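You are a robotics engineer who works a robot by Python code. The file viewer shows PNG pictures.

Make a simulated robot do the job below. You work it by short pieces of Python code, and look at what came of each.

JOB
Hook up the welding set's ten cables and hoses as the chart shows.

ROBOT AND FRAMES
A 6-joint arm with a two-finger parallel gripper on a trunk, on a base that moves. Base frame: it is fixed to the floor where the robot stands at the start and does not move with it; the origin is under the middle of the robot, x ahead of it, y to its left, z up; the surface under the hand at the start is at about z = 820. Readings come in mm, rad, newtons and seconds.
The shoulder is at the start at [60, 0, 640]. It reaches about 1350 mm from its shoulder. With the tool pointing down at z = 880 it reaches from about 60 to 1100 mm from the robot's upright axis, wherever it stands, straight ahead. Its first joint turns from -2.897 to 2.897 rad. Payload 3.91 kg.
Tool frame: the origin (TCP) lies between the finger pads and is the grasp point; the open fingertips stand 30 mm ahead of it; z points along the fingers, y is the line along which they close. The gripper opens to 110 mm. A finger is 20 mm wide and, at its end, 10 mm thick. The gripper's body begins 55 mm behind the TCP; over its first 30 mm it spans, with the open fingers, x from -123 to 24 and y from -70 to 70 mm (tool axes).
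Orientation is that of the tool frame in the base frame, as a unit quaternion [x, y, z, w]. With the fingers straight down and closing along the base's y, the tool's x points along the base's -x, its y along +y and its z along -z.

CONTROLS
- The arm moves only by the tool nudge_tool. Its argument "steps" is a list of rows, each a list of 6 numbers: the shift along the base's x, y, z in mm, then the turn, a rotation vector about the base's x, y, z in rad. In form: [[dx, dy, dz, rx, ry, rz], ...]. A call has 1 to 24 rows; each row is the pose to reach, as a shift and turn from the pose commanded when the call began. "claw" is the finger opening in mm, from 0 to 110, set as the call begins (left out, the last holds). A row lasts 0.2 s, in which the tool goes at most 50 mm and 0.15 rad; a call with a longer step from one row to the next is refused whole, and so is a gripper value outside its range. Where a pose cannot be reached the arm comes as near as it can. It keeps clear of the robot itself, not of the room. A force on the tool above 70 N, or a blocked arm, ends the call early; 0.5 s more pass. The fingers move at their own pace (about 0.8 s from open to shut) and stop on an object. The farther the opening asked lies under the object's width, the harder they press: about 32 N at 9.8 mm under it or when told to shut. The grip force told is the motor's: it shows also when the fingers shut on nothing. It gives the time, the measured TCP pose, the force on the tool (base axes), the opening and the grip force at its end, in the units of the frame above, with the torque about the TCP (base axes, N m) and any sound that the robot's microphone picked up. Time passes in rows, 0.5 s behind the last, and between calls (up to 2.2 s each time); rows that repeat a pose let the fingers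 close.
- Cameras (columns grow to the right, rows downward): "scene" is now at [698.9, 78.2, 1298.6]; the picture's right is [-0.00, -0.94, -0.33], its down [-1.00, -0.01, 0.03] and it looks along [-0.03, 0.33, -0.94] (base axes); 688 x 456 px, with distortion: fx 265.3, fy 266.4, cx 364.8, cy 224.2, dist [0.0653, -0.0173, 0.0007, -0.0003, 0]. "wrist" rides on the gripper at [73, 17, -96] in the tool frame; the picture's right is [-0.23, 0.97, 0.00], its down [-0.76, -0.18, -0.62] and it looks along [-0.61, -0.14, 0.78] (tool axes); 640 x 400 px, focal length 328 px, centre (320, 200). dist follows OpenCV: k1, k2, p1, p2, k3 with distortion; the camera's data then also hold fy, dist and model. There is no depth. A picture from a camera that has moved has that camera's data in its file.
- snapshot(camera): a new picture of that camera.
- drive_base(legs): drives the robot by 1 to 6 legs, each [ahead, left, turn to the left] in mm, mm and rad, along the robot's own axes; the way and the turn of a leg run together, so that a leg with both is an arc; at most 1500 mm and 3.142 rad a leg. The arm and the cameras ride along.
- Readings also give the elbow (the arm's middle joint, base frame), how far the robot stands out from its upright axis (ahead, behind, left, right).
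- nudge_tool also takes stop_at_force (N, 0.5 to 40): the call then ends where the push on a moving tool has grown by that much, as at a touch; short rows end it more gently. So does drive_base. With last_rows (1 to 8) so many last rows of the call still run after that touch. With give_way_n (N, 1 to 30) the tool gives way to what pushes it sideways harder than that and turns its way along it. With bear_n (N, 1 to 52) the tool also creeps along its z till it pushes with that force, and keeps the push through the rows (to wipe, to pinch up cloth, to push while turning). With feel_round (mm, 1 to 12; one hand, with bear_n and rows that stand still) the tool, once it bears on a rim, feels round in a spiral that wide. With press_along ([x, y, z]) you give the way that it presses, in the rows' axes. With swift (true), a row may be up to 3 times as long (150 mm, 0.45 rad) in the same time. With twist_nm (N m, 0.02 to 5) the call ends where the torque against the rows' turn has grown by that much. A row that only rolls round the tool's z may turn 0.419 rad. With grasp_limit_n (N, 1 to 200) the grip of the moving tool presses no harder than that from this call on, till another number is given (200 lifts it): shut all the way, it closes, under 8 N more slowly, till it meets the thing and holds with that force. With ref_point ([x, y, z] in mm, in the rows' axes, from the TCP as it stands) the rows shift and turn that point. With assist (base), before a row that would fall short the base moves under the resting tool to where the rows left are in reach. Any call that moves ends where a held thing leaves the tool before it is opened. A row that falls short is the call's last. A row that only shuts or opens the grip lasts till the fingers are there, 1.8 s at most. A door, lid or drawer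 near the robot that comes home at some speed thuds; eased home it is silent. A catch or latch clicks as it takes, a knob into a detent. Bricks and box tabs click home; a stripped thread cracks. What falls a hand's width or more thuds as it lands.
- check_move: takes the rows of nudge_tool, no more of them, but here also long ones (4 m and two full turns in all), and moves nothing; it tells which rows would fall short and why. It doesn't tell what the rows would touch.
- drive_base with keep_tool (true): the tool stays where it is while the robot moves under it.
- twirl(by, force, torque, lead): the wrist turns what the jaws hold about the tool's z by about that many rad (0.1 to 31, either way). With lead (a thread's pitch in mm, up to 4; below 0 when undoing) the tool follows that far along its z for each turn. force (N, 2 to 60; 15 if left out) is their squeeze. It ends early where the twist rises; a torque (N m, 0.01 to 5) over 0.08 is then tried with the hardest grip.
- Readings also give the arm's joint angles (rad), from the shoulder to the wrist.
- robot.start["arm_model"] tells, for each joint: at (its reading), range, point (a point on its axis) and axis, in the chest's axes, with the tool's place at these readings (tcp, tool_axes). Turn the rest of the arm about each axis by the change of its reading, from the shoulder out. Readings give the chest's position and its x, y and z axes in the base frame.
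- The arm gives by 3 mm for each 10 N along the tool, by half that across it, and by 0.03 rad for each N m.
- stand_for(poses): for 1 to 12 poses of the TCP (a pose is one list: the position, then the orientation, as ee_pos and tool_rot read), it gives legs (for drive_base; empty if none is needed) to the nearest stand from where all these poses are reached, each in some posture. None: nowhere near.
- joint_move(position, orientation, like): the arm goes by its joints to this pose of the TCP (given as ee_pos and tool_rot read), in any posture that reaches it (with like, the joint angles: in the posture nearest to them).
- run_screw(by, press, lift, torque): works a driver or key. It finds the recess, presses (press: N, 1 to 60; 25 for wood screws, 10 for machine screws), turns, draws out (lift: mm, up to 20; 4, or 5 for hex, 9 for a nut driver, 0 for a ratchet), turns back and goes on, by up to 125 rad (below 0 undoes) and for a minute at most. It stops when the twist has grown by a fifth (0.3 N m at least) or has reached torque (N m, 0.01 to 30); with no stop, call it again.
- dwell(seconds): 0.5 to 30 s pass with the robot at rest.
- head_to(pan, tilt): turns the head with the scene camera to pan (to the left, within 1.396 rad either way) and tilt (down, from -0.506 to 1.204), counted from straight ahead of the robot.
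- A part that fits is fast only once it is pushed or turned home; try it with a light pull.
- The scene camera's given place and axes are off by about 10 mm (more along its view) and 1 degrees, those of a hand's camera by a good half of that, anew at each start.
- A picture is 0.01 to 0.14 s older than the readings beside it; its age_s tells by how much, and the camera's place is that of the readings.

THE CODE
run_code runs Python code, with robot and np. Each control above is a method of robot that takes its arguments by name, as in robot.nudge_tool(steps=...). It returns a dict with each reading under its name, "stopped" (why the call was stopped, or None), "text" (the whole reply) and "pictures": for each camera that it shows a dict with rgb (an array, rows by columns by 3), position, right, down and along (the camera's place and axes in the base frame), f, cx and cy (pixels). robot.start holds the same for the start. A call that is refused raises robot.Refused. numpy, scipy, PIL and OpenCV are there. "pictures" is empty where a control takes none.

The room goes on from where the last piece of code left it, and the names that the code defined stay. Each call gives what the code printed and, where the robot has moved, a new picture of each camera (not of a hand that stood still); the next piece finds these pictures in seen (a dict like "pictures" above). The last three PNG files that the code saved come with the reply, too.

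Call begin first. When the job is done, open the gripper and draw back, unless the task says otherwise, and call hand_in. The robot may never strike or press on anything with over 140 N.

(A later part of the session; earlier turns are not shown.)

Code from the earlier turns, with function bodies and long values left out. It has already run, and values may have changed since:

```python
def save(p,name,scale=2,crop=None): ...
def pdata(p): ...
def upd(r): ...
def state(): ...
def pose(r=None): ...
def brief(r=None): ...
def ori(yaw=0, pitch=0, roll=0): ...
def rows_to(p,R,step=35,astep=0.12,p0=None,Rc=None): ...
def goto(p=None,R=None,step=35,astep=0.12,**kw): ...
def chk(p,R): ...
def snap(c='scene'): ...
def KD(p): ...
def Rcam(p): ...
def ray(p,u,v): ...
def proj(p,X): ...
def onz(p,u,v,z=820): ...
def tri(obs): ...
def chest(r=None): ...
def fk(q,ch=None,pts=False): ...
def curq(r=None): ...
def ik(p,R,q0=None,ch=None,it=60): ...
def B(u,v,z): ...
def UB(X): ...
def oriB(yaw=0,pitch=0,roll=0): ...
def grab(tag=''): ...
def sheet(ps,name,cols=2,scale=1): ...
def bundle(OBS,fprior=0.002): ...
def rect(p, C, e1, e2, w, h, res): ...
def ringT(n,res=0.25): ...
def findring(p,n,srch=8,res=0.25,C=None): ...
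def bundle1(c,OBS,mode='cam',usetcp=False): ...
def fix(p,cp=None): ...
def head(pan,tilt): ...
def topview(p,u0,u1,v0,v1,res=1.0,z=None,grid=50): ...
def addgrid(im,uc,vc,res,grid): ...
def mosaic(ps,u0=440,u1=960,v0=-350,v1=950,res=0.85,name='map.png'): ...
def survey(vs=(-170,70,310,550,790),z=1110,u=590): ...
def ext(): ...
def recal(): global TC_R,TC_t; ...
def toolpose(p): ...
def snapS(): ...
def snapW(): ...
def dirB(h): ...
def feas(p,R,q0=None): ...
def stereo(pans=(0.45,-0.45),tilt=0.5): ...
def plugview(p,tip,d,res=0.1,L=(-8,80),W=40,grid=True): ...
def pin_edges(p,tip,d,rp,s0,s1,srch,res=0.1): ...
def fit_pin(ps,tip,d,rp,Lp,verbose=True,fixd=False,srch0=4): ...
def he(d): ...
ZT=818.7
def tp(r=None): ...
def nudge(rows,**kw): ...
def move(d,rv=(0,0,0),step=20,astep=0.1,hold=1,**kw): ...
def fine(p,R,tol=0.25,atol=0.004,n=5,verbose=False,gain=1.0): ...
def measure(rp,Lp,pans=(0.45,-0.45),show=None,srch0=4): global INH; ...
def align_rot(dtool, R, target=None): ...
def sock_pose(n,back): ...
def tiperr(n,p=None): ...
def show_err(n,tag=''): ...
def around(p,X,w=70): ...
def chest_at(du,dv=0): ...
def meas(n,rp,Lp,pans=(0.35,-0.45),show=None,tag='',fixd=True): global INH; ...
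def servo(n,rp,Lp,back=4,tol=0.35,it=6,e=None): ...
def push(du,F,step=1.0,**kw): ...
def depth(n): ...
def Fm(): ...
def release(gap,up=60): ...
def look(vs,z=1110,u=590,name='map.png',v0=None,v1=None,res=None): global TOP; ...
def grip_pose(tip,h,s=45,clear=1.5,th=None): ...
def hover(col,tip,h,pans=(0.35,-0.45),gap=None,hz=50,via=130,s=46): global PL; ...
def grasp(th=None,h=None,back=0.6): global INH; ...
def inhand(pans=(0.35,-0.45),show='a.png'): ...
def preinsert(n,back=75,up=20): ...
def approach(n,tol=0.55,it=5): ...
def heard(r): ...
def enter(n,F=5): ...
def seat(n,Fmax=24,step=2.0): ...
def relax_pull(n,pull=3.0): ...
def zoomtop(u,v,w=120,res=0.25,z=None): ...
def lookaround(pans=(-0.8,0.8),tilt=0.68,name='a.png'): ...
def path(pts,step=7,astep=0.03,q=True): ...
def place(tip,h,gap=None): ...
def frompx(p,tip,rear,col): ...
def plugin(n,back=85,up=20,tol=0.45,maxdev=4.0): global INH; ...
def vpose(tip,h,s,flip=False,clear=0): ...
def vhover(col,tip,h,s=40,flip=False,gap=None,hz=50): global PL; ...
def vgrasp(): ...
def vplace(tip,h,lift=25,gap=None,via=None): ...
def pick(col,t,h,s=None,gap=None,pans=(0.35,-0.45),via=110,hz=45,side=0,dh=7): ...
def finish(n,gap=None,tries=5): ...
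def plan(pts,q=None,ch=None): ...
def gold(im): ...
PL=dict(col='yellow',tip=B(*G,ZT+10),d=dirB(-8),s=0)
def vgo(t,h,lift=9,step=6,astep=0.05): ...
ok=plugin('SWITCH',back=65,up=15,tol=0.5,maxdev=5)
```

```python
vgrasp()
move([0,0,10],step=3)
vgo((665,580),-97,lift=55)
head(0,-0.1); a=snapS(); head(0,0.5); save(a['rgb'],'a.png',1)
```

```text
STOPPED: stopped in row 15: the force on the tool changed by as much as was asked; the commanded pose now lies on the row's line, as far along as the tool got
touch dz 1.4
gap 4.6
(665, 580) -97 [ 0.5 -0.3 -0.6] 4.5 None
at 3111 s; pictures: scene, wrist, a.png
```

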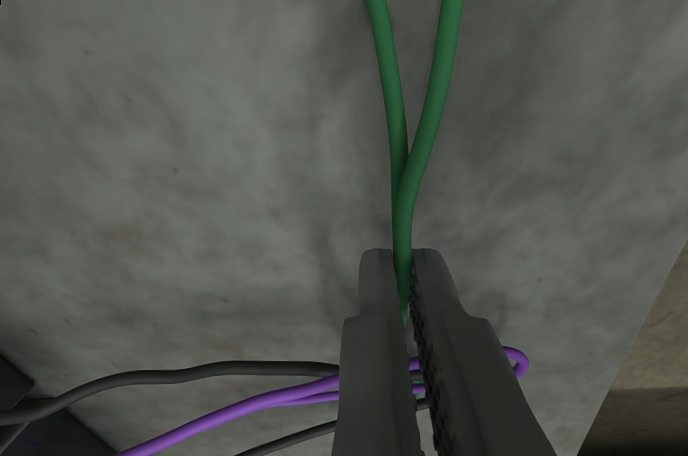

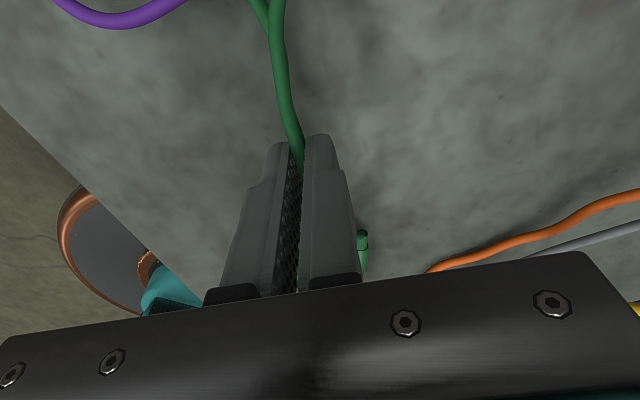

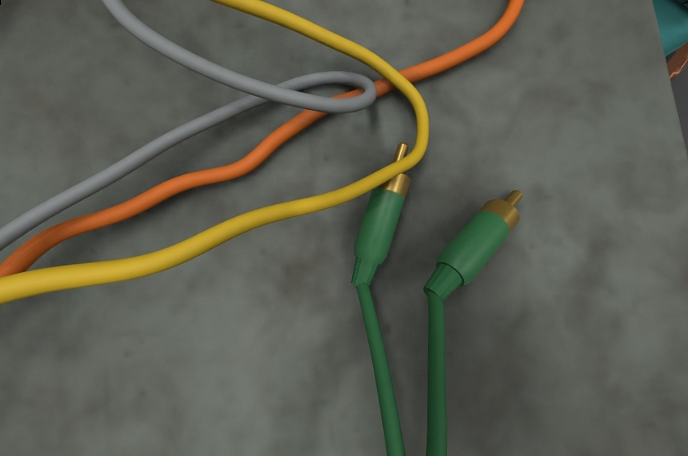

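```python
vgo((635,575),-105,lift=110)
head(0,0.0); a=snapS(); head(0,0.5)
vgo((625,555),-105,lift=160)
head(0,0.1); b=snapS(); head(0,0.5); sheet([a,b],'a.png',2,0.9)
```

```text
(635, 575) -105 [0.2 0.1 0.1] 4.5 None
(625, 555) -105 [-0.9  0.5 -0.2] 4.5 None
at 3121 s; pictures: scene, wrist, a.png
```

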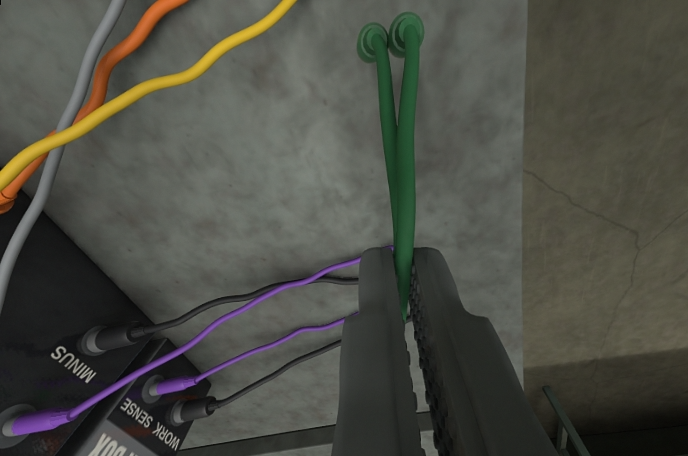

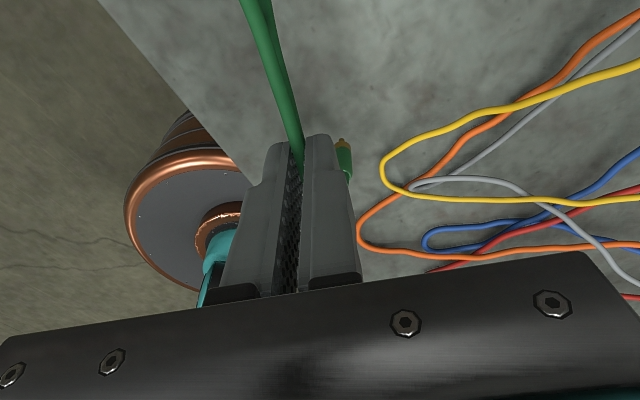

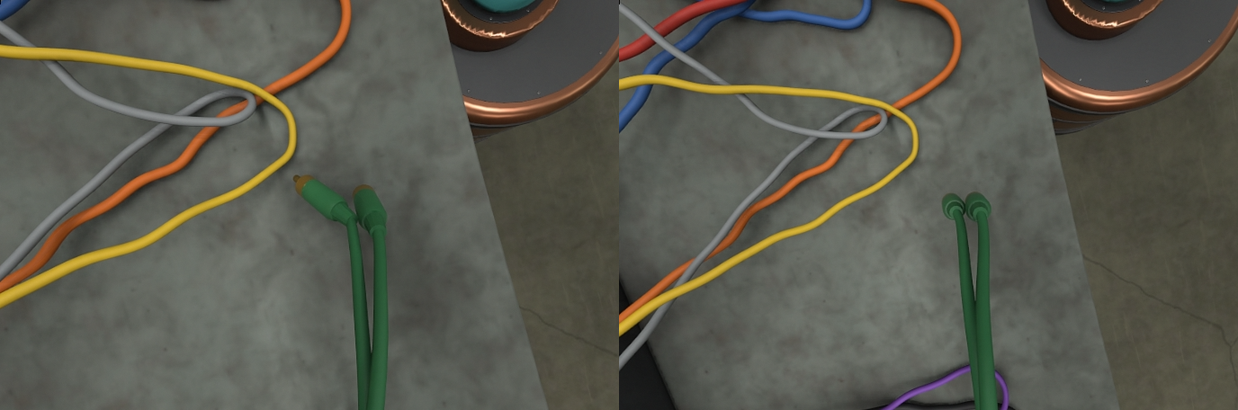

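```python
vgo((620,510),-100,lift=190)
a=snapS()
vgo((620,440),-95,lift=220)
b=snapS(); head(0,1.2); c=snapS(); head(0,0.5); sheet([a,b,c],'a.png',3,0.7)
```

```text
(620, 510) -100 [ 0.3  0.4 -1. ] 4.5 None
(620, 440) -95 [-0.4  0.2 -1.1] 4.5 None
at 3129 s; pictures: scene, wrist, a.png
```

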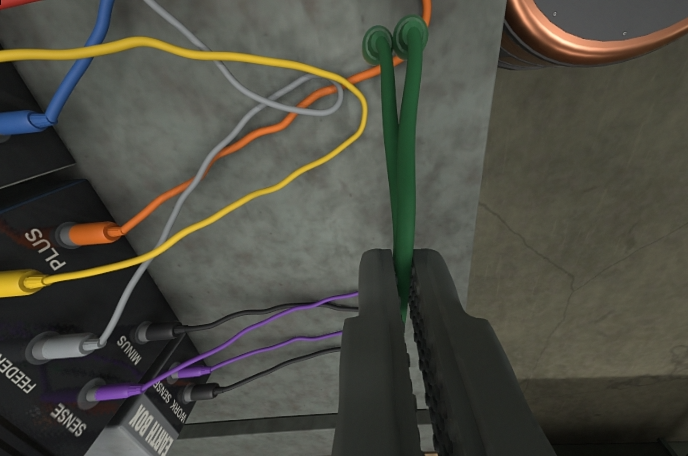

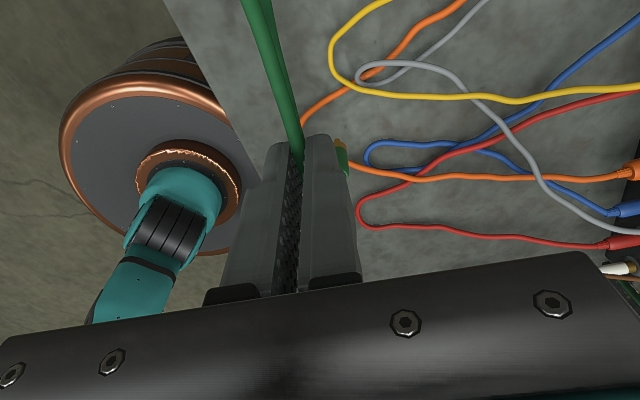

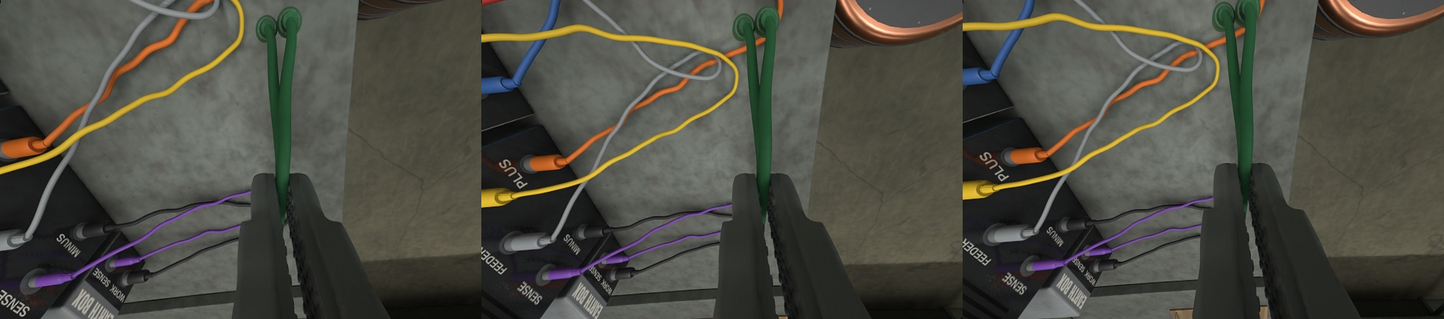

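```python
vgo((625,360),-55,lift=235,step=8)
a=snapS()
vgo((640,200),-20,lift=235,step=10)
head(0.9,0.5); b=snapS(); head(0,0.5); sheet([a,b],'a.png',2,0.9)
```

```text
(625, 360) -55 [0.2 1.  0. ] 4.5 None
(640, 200) -20 [-0.2  0.  -1.2] 4.5 None
at 3141 s; pictures: scene, wrist, a.png
```

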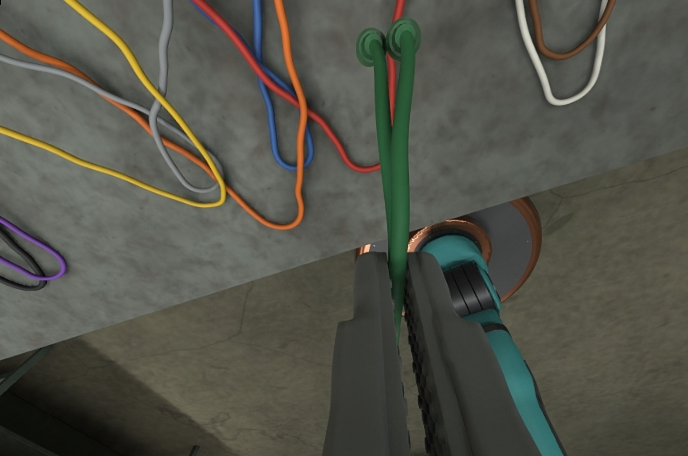

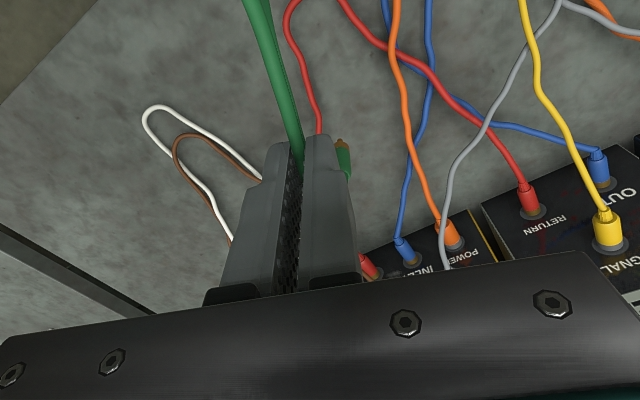

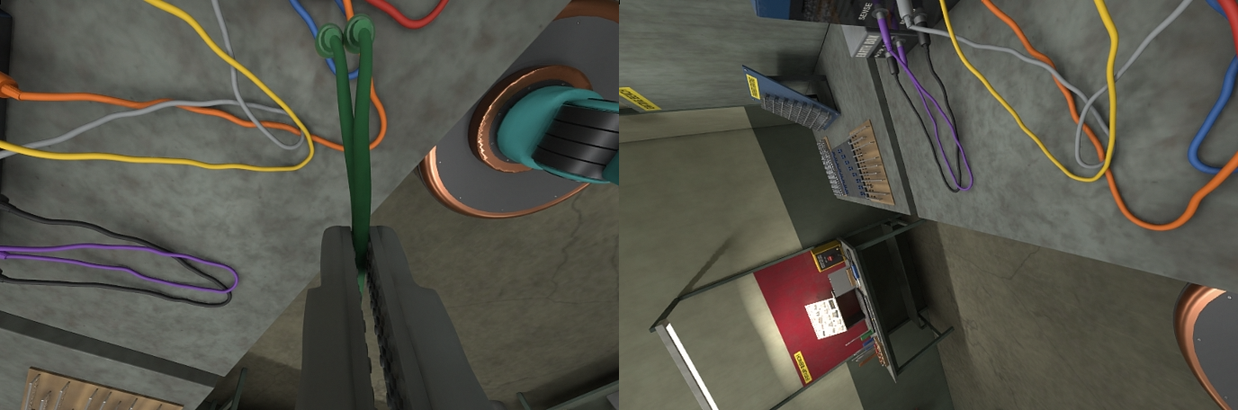

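```python
vgo((650,-60),0,lift=240,step=12)
vgo((700,-205),0,lift=235,step=10)
vgo((800,-210),0,lift=200,step=6)
head(0,0.2); a=snapS()
vgo((800,-210),0,lift=140,step=5)
b=snapS(); sheet([a,b],'a.png',2,0.9)
```

```text
(650, -60) 0 [-0.5  0.4 -1.2] 4.5 None
(700, -205) 0 [-0.   0.6 -0.2] 4.5 None
(800, -210) 0 [-0.4 -1.  -0.3] 4.5 None
(800, -210) 0 [ 0.  -0.4 -0.5] 4.5 None
at 3159 s; pictures: scene, wrist, a.png
```

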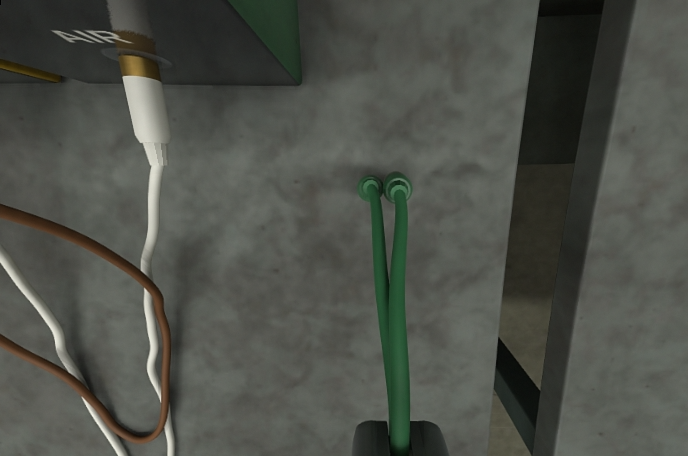

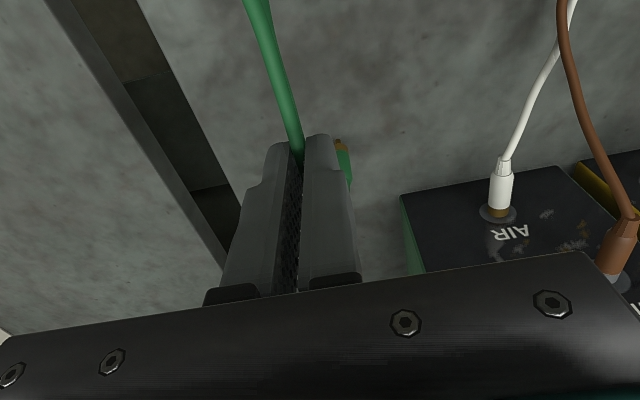

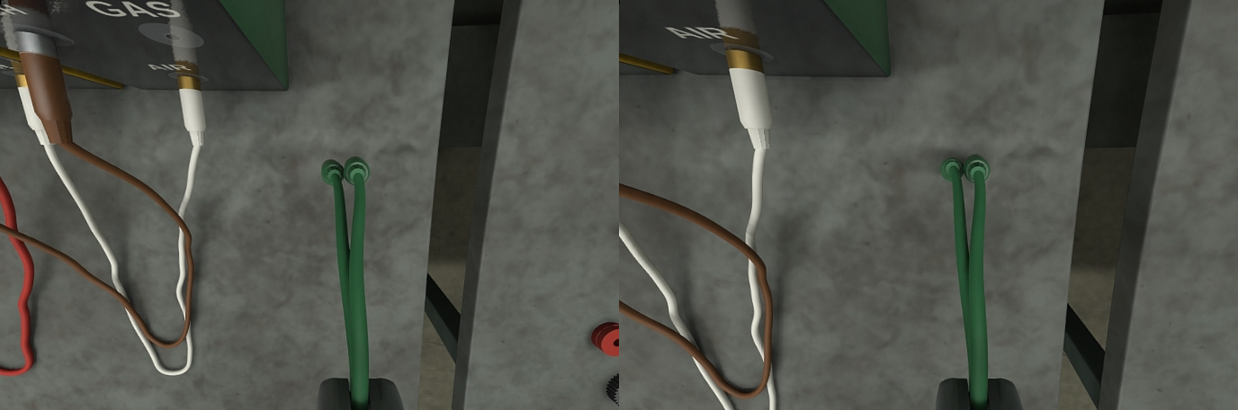

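```python
vgo((800,-210),0,lift=128,step=4)
vgo((785,-228),0,lift=112,step=4)
a=snapS()
vgo((755,-225),0,lift=75,step=4)
b=snapS()
vgo((725,-220),0,lift=25,step=4)
head(0,0.0); c=snapS(); sheet([a,b,c],'a.png',3,0.7)
```

```text
(800, -210) 0 [ 0.2  0.7 -1. ] 4.5 None
(785, -228) 0 [ 0.4 -0.5 -0.8] 4.5 None
(755, -225) 0 [-0.4 -0.1 -0.4] 4.5 None
(725, -220) 0 [ 0.1  0.7 -1.4] 4.6 None
at 3169 s; pictures: scene, wrist, a.png
```

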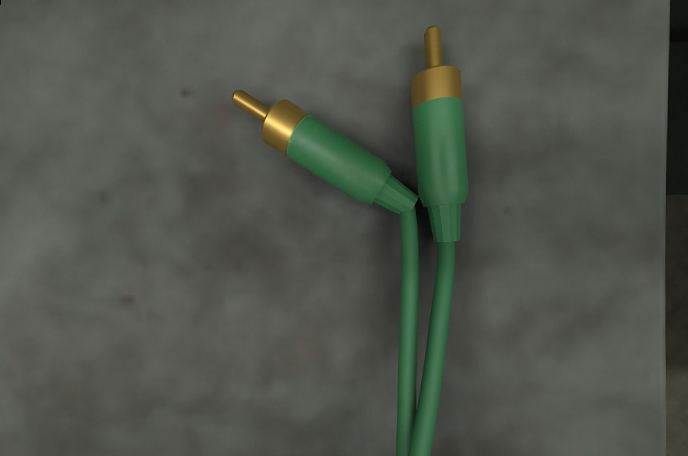

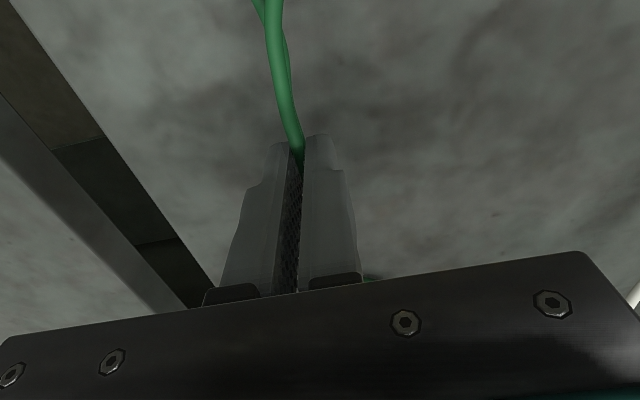

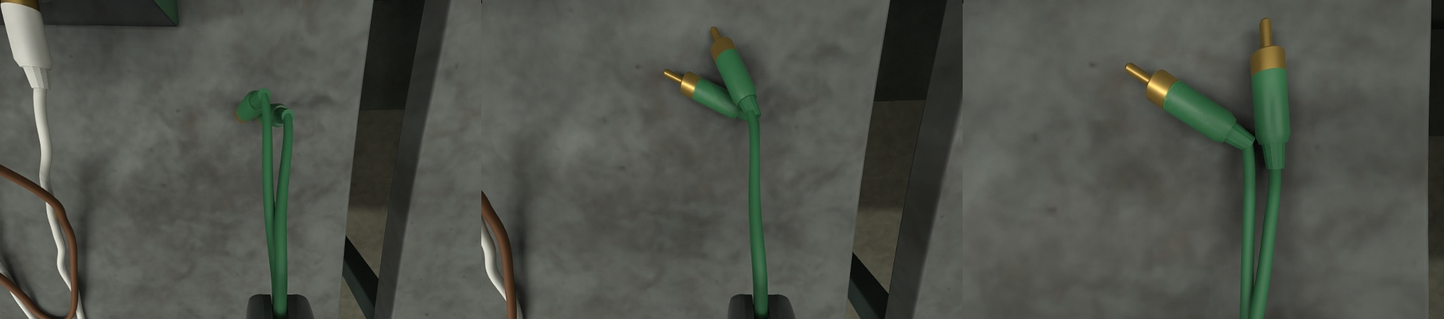

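```python
head(0,0.5)
vgo((722,-220),0,lift=6,step=4)
vplace((722,-220),0,lift=0.5,gap=24)
look([-100],z=1130,u=600,v0=-330,v1=280)
```

```text
(722, -220) 0 [ 0.1  0.4 -1.2] 4.6 None
STOPPED: stopped in row 2: the force on the tool changed by as much as was asked; the commanded pose now lies on the row's line, as far along as the tool got
place dz 2.8
at 3183 s; pictures: scene, wrist, map.png
```

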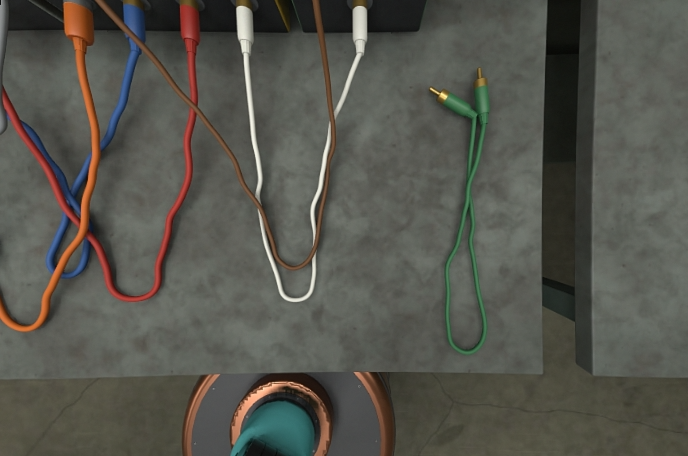

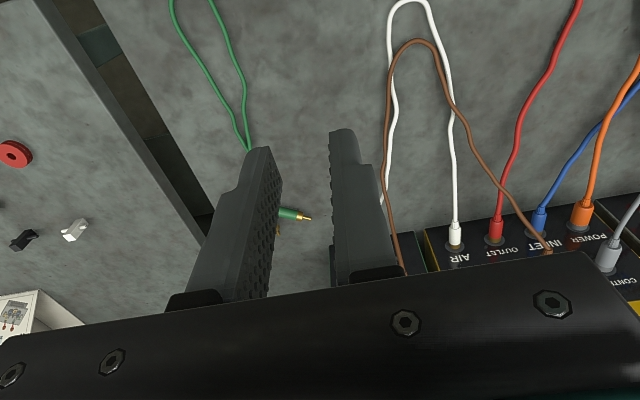

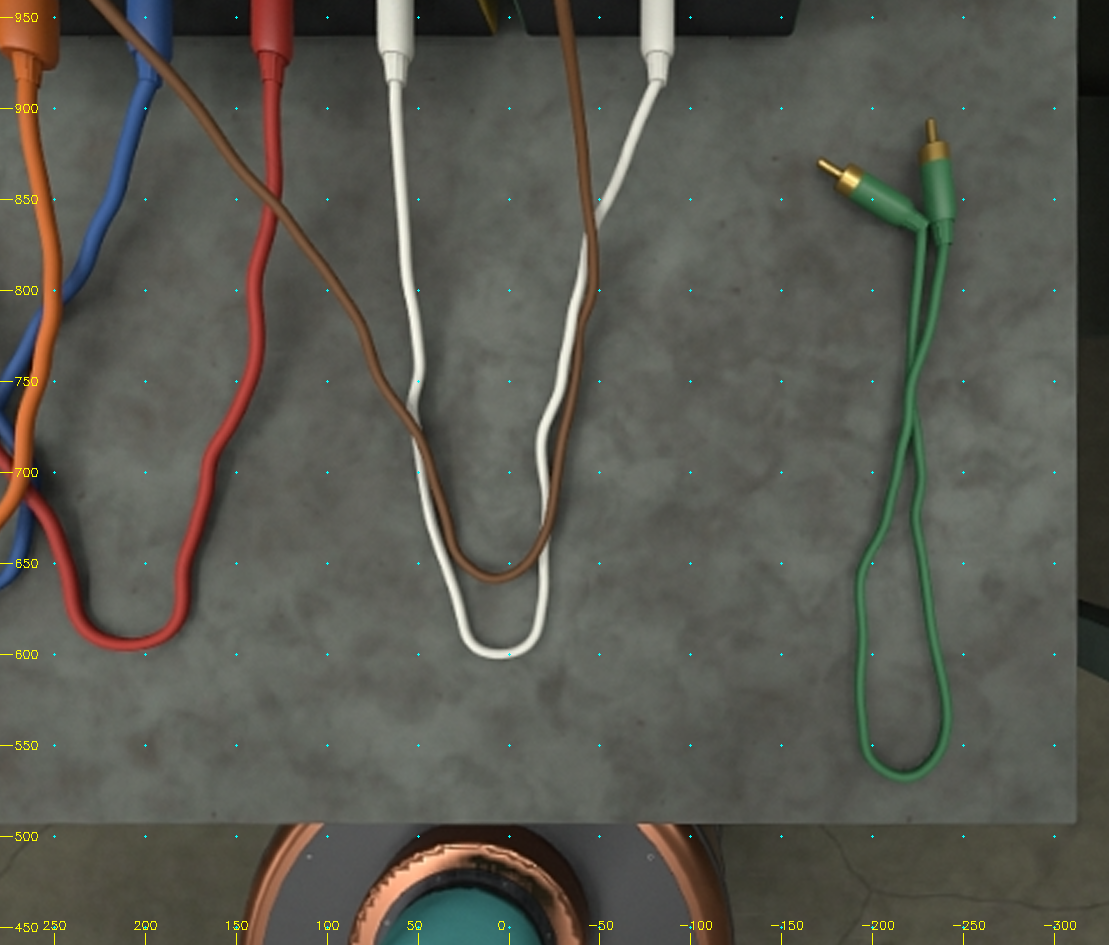

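```python
t,h=frompx(seen['scene'],(479,67.5),(484.5,124),'green'); print(t,h)
goto(B(760,-245,1060),oriB(0,0))
vhover('green',t,h,s=25,gap=24,hz=45)
```

```text
tip [ 893.1 -231.3  826.7] heading 6.8 len 69.7
[ 893.09 -231.34] 6.807857098098474
(True, array([ 0.49 ,  0.367,  1.512, -0.001,  1.262, -0.6  ]))
at 3190 s; pictures: scene, wrist, a.png
```

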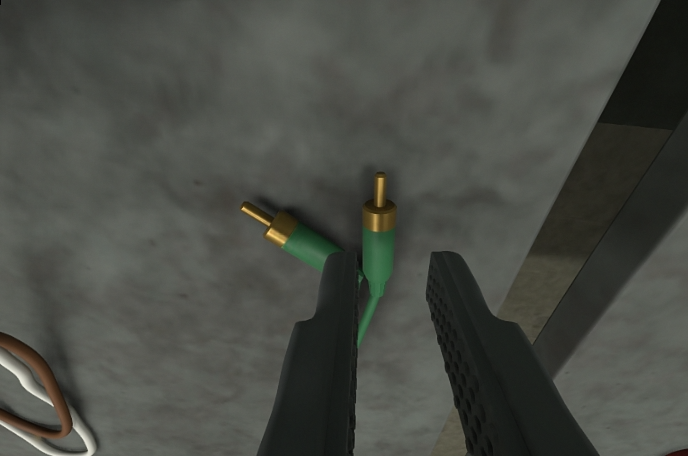

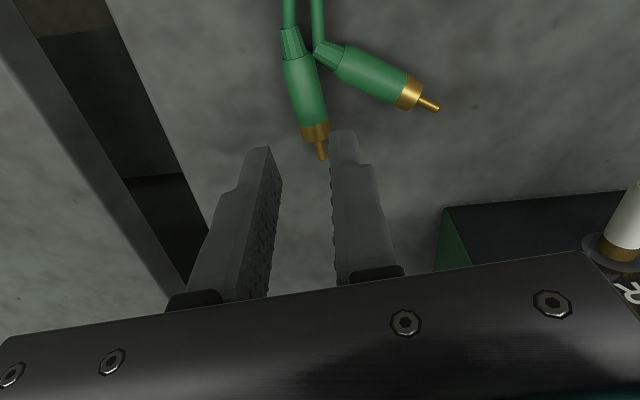

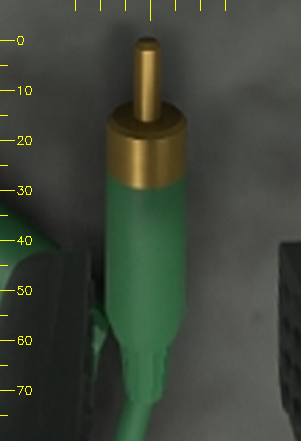

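```python
PL['tip']=PL['tip']+0.5*dirB(h+90)
vgrasp()
vplace((828,-128),5,lift=38,via=[((828,-228),5)],gap=26)
look([-100],z=1130,u=600,v0=-330,v1=280)
```

```text
STOPPED: stopped in row 15: the force on the tool changed by as much as was asked; the commanded pose now lies on the row's line, as far along as the tool got
touch dz 1.4
gap 14.7
STOPPED: stopped in row 21: the force on the tool changed by as much as was asked; the commanded pose now lies on the row's line, as far along as the tool got
place dz 2.2
at 3219 s; pictures: scene, wrist, map.png
```

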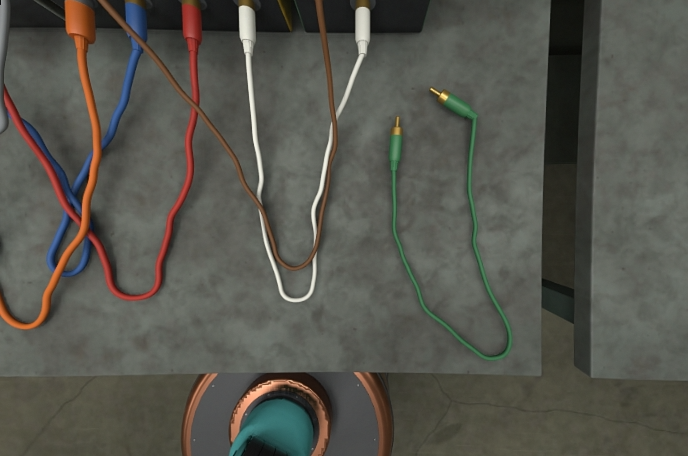

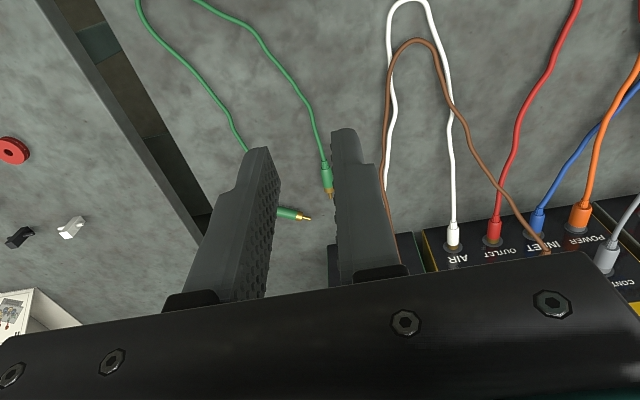

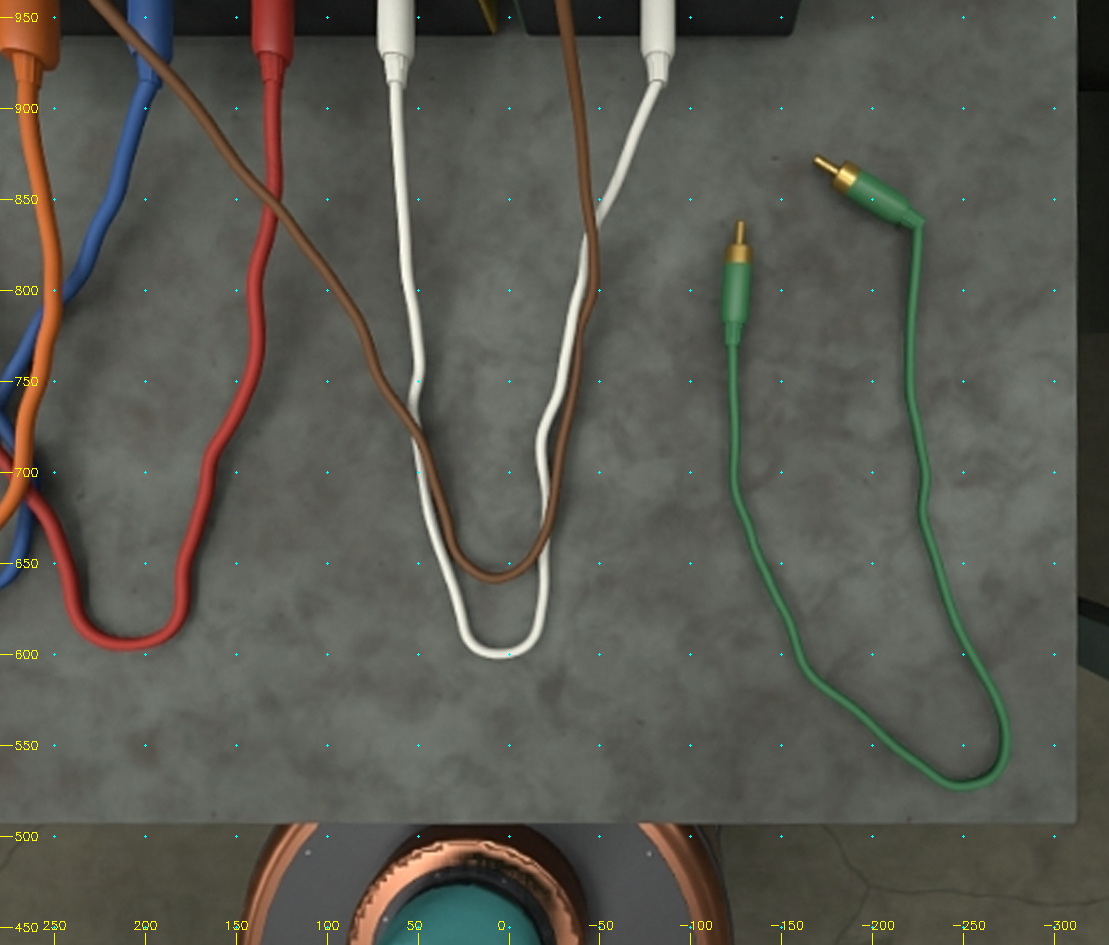

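```python
t,h=frompx(seen['scene'],(398,116.5),(394.5,171),'green'); print(t,h)
pick('green',t,h,s=42)
move(B(0,0,15),step=4); move(B(10,-5,70),step=7); print(UB(pose()[0]))
```

```text
tip [ 837.2 -128.   826.7] heading -3.2 len 68.9
[ 837.151 -128.044] -3.187369620530161
feasible True [ 0.5  -0.02  2.13  0.91  0.4  -1.18] True [ 0.5  -0.09  1.99  0.63  0.56 -0.86]
pin tip [ 837.82 -127.13  826.62] head -3.5 elev 1.2 res 0.07 w [5.13, 5.11, 4.81] n [17, 16, 16]
STOPPED: stopped in row 15: the force on the tool changed by as much as was asked; the commanded pose now lies on the row's line, as far along as the tool got
touch dz 1.7 lateral -1.0 F [0.3, -1.6, 2.0]
gap 14.1 gf 31.9 F [-0.1, 0.1, 0.1]
expected in hand [-22.7   1.4  57.2] [-0.682  0.     0.731]
[ 790.957 -128.986  934.   ]
at 3238 s; pictures: scene, wrist, a.png
```

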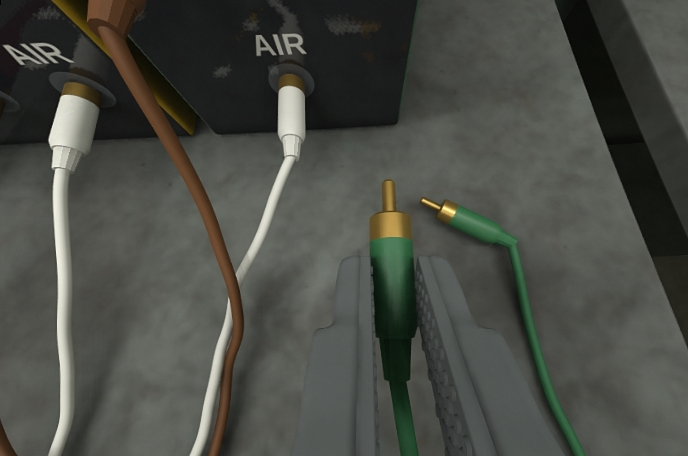

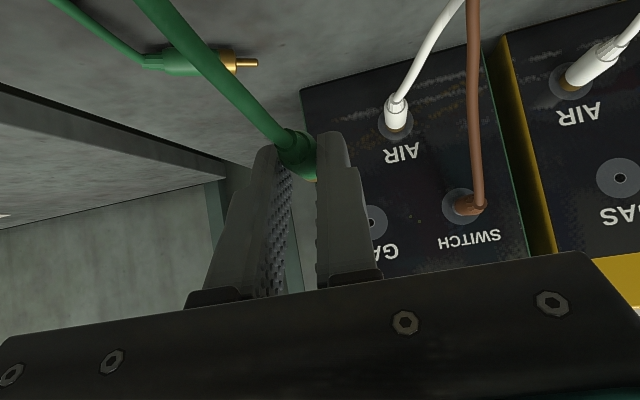

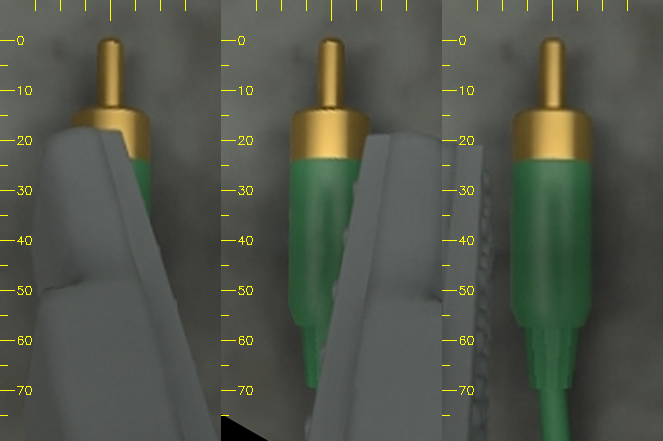

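```python
path([(795,-128,1030,0,47),(800,-20,1050,0,47),(805,56,1020,0,47)])
head(-0.8,0.7); a=snapS(); head(0,0.5); save(a['rgb'],'a.png',1)
```

```text
(795, -128, 1030, 0, 47) F [-0.  -0.7 -0.2] gap 14.1 []
(800, -20, 1050, 0, 47) F [-0.5  0.6 -0.4] gap 14.1 []
(805, 56, 1020, 0, 47) F [ 0.4 -0.3 -0.1] gap 14.1 []
at 3252 s; pictures: scene, wrist, a.png
```

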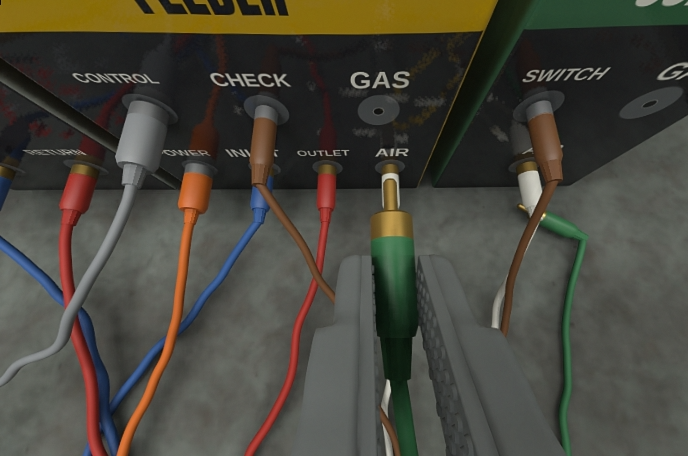

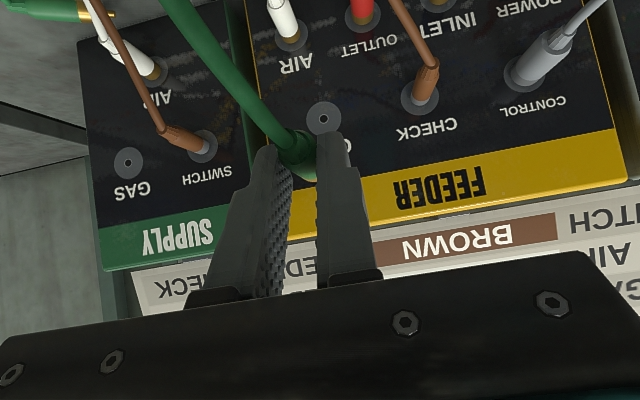

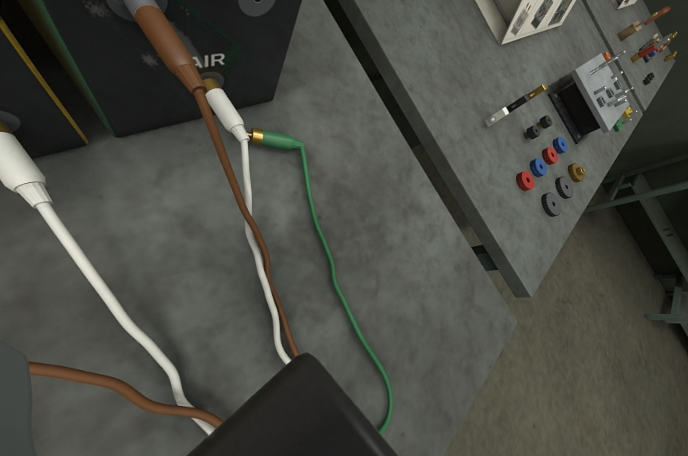

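```python
ok=plugin('fGAS',back=65,up=15,tol=0.6,maxdev=5); print(ok)
```

```text
feasible True [ 0.16 -0.12  2.01  0.25  0.45 -0.33]
pos [800.3, 185.5, 980.7] rot [-0.075, 0.913, 0.031, 0.399] F [-0.2, -0.5, 0.9] M [0.0, -0.02, 0.05] gap 14.1 gf 31.7 stop None q [0.162, -0.133, 0.0, 1.991, 0.248, 0.476, -0.33] {}
pin tip [877.77  57.1  959.95] head 0.8 elev 4.2 res 0.16 w [5.3, 5.33, 5.1] n [14, 15, 13]
in hand [-23.77   0.55  57.23] [-0.732  0.009  0.681]
dir dev 4.1
 fGAS tip-sock [-13.47   0.69   1.03] ang 0.1 0.3 inhand [-23.6   0.3  57.4] F [ 0.2  0.2 -0.9]
 fGAS tip-sock [-4.2  -0.99 -0.15] ang 0.0 0.3 inhand [-23.4   0.8  57.1] F [ 0.7 -0.9 -0.9]
 fGAS tip-sock [-3.19  0.45 -0.07] ang 0.0 0.3 inhand [-23.4   0.8  57.1] F [ 0.4  0.2 -0.2]
enter: depth [3.8 0.1 0.6] F [-2.5 -0.9  0.2] []
seat 6.2/3N 8.3/5N 8.4/6N 9.9/12N 10.8/15N 13.3/12N['heard: snap'] 14.6/14N lat [0.1 0.3] F [-13.7   1.3  -2.1]
pull [ 3.2  0.4 -0.1] depth before/after 14.6 14.6
done 19 fGAS
True
at 3294 s; pictures: scene, wrist, a.png
```

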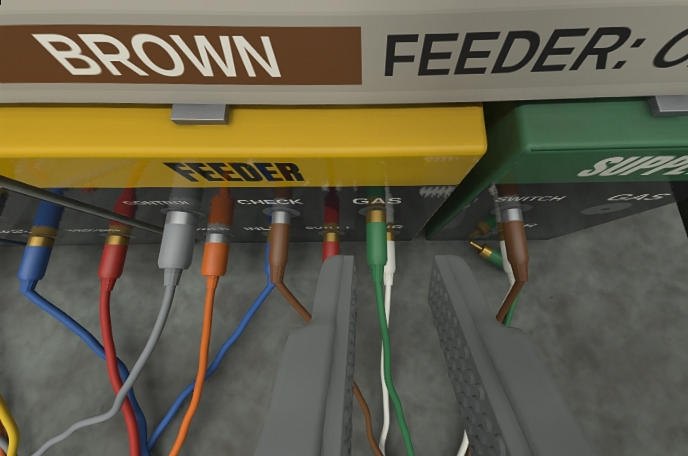

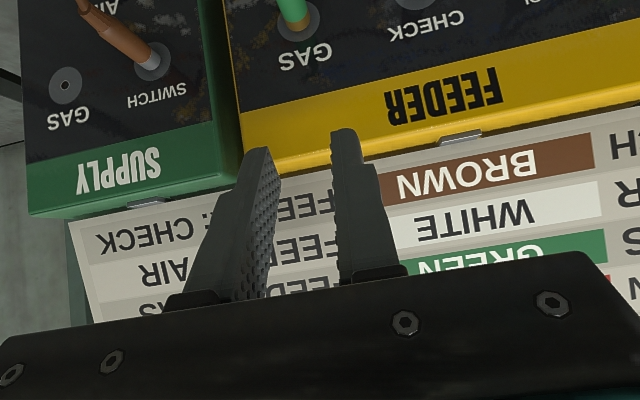

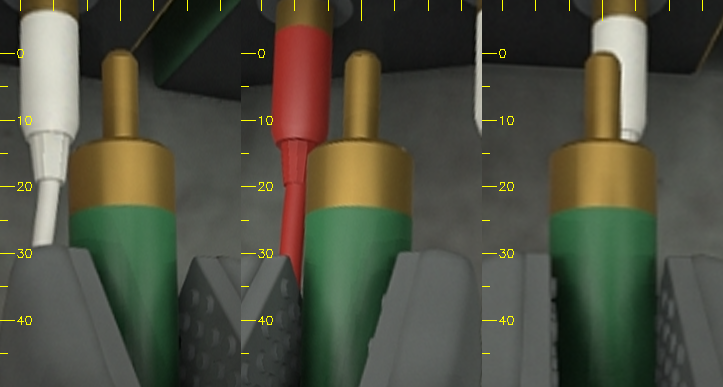

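```python
move(B(-70,0,30))
look([-160],z=1130,u=620,v0=-330,v1=280)
```

```text
at 3300 s; pictures: scene, wrist, map.png
```

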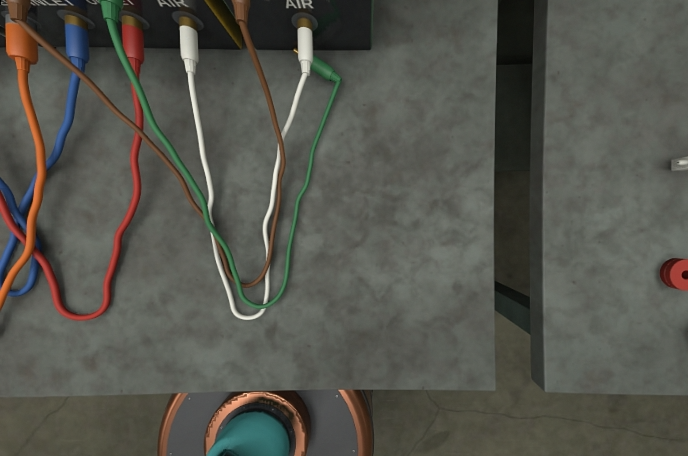

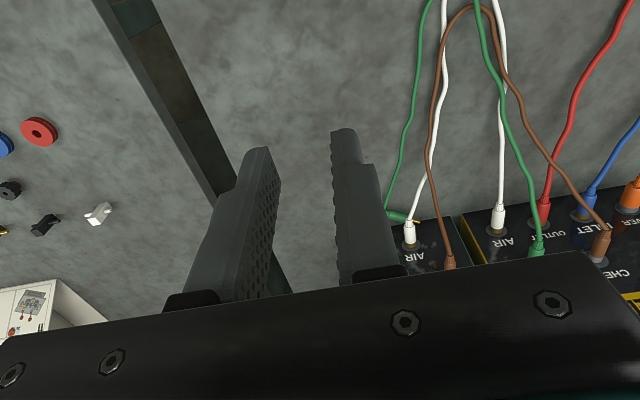

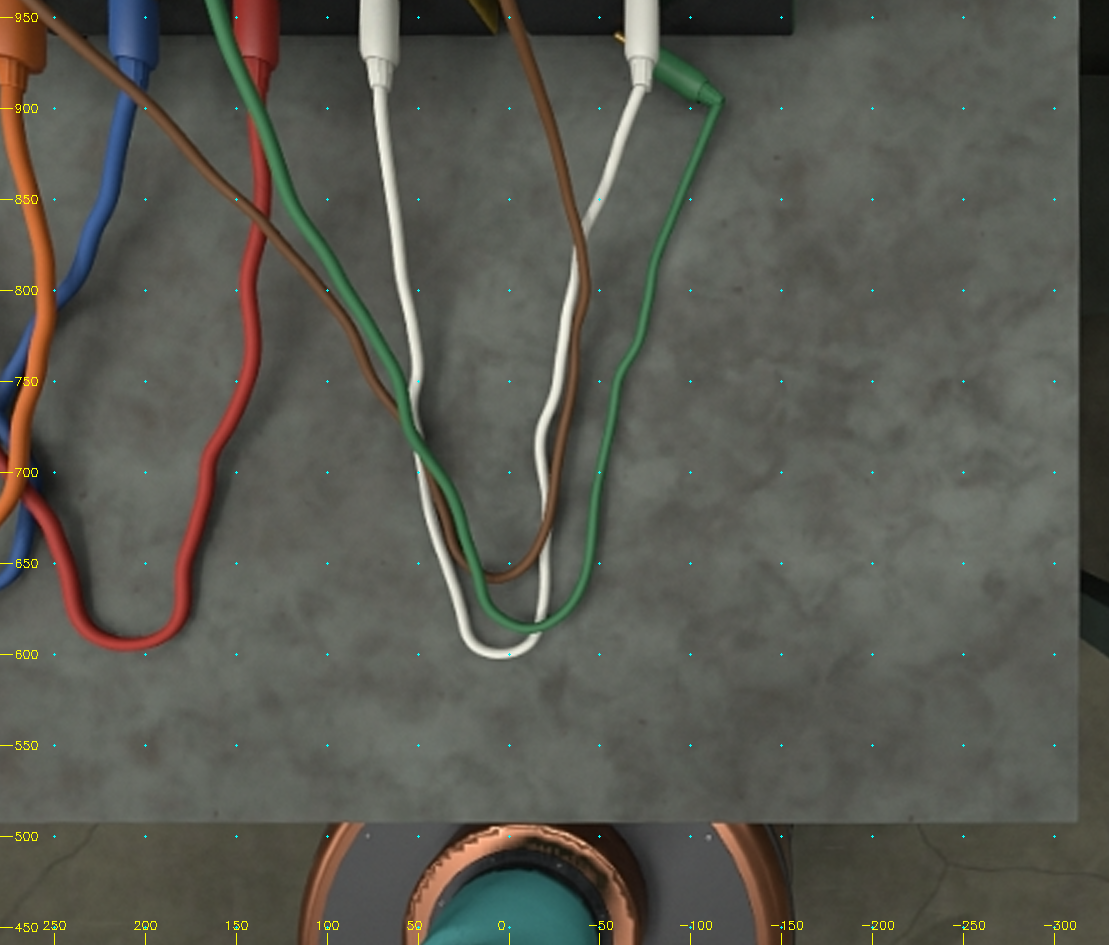

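```python
head(0,0.5)
p,R=grip_pose((815,-82),-14,0,0,28); print(feas(p,R))
goto(B(740,-130,1050),R,claw=13); goto(p+B(0,0,110),R,step=15); goto(p+[0,0,35],R,step=8)
PL=dict(col='cable',tip=B(815,-82,ZT+2.5),d=dirB(-14),s=0,flip=False)
ps=snapS(); save(plugview(ps,PL['tip']+20*PL['d'],PL['d'],0.2,W=60),'a.png',1)
```

```text
(True, array([ 0.342,  0.039,  1.986,  0.069,  0.631, -0.135]))
at 3308 s; pictures: scene, wrist, a.png
```

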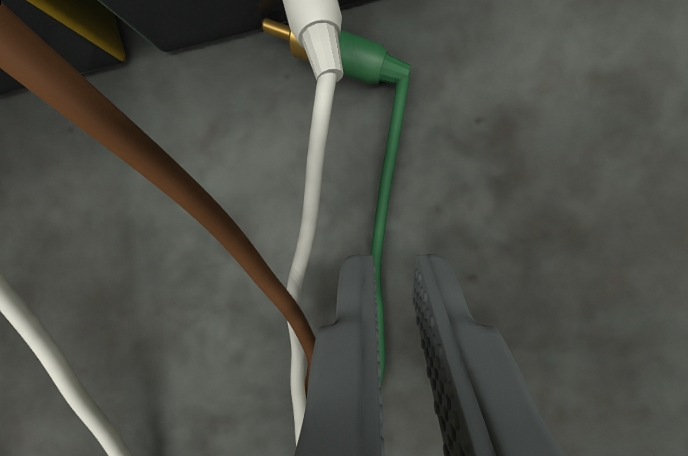

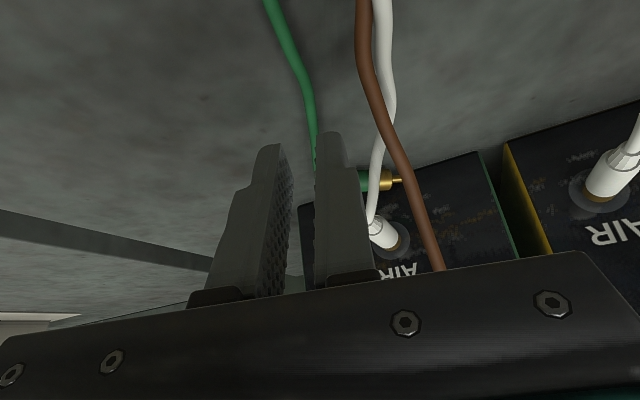

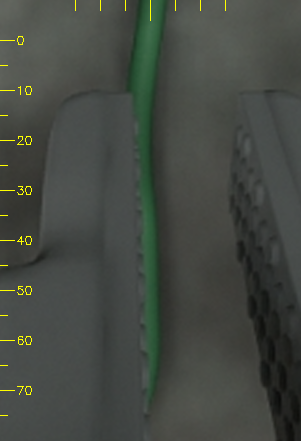

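```python
PL['tip']=PL['tip']+2.0*dirB(76)
grasp(th=28,h=-14)
move([0,0,4],step=4)
r=move(B(-25,-35,0),step=5); print(UB(r['wrist_force']).round(1),r['finger_gap'])
```

```text
STOPPED: stopped in row 15: the force on the tool changed by as much as was asked; the commanded pose now lies on the row's line, as far along as the tool got
touch dz 1.5 lateral -0.6 F [0.5, 0.3, 1.7]
gap 4.1 gf 32.6 F [0.6, 0.5, 0.6]
expected in hand [12.1  1.4 28.9] [-0.883  0.     0.469]
[-0.7  0.3  0.3] 4.1
at 3318 s; pictures: scene, wrist
```

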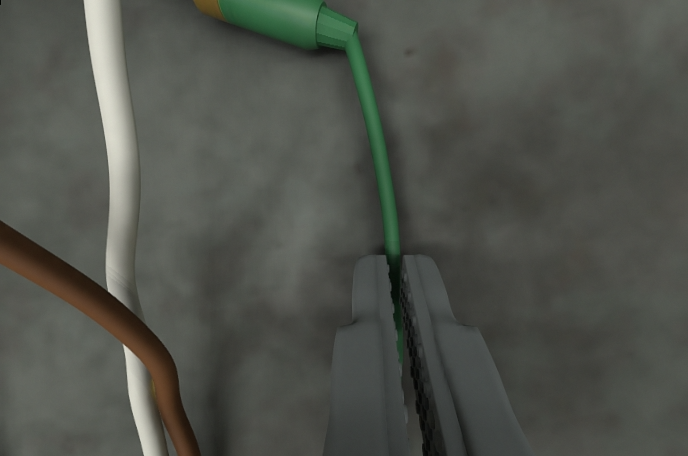

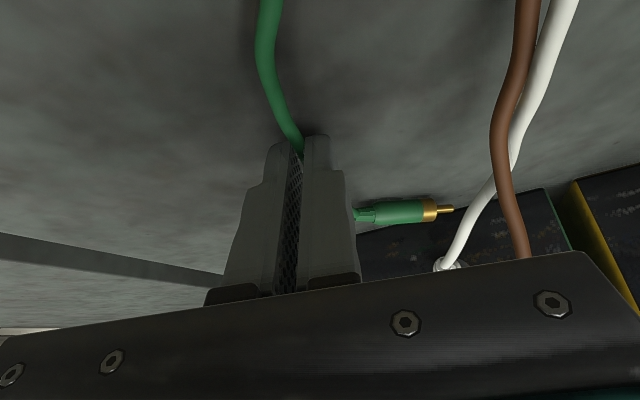

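```python
for tt,hh in [((780,-165),-30),((735,-175),-32)]:
    p,R=grip_pose(tt,hh,0,5,28); r=goto(p,R,step=5,astep=0.04); print(UB(r['wrist_force']).round(1),r['finger_gap'])
head(0,0.2); a=snapS(); head(0,0.5); save(a['rgb'],'a.png',1)
```

```text
[-0.1  0.7  0.2] 4.1
[ 1.9 -0.9  0.3] 4.1
at 3326 s; pictures: scene, wrist, a.png
```

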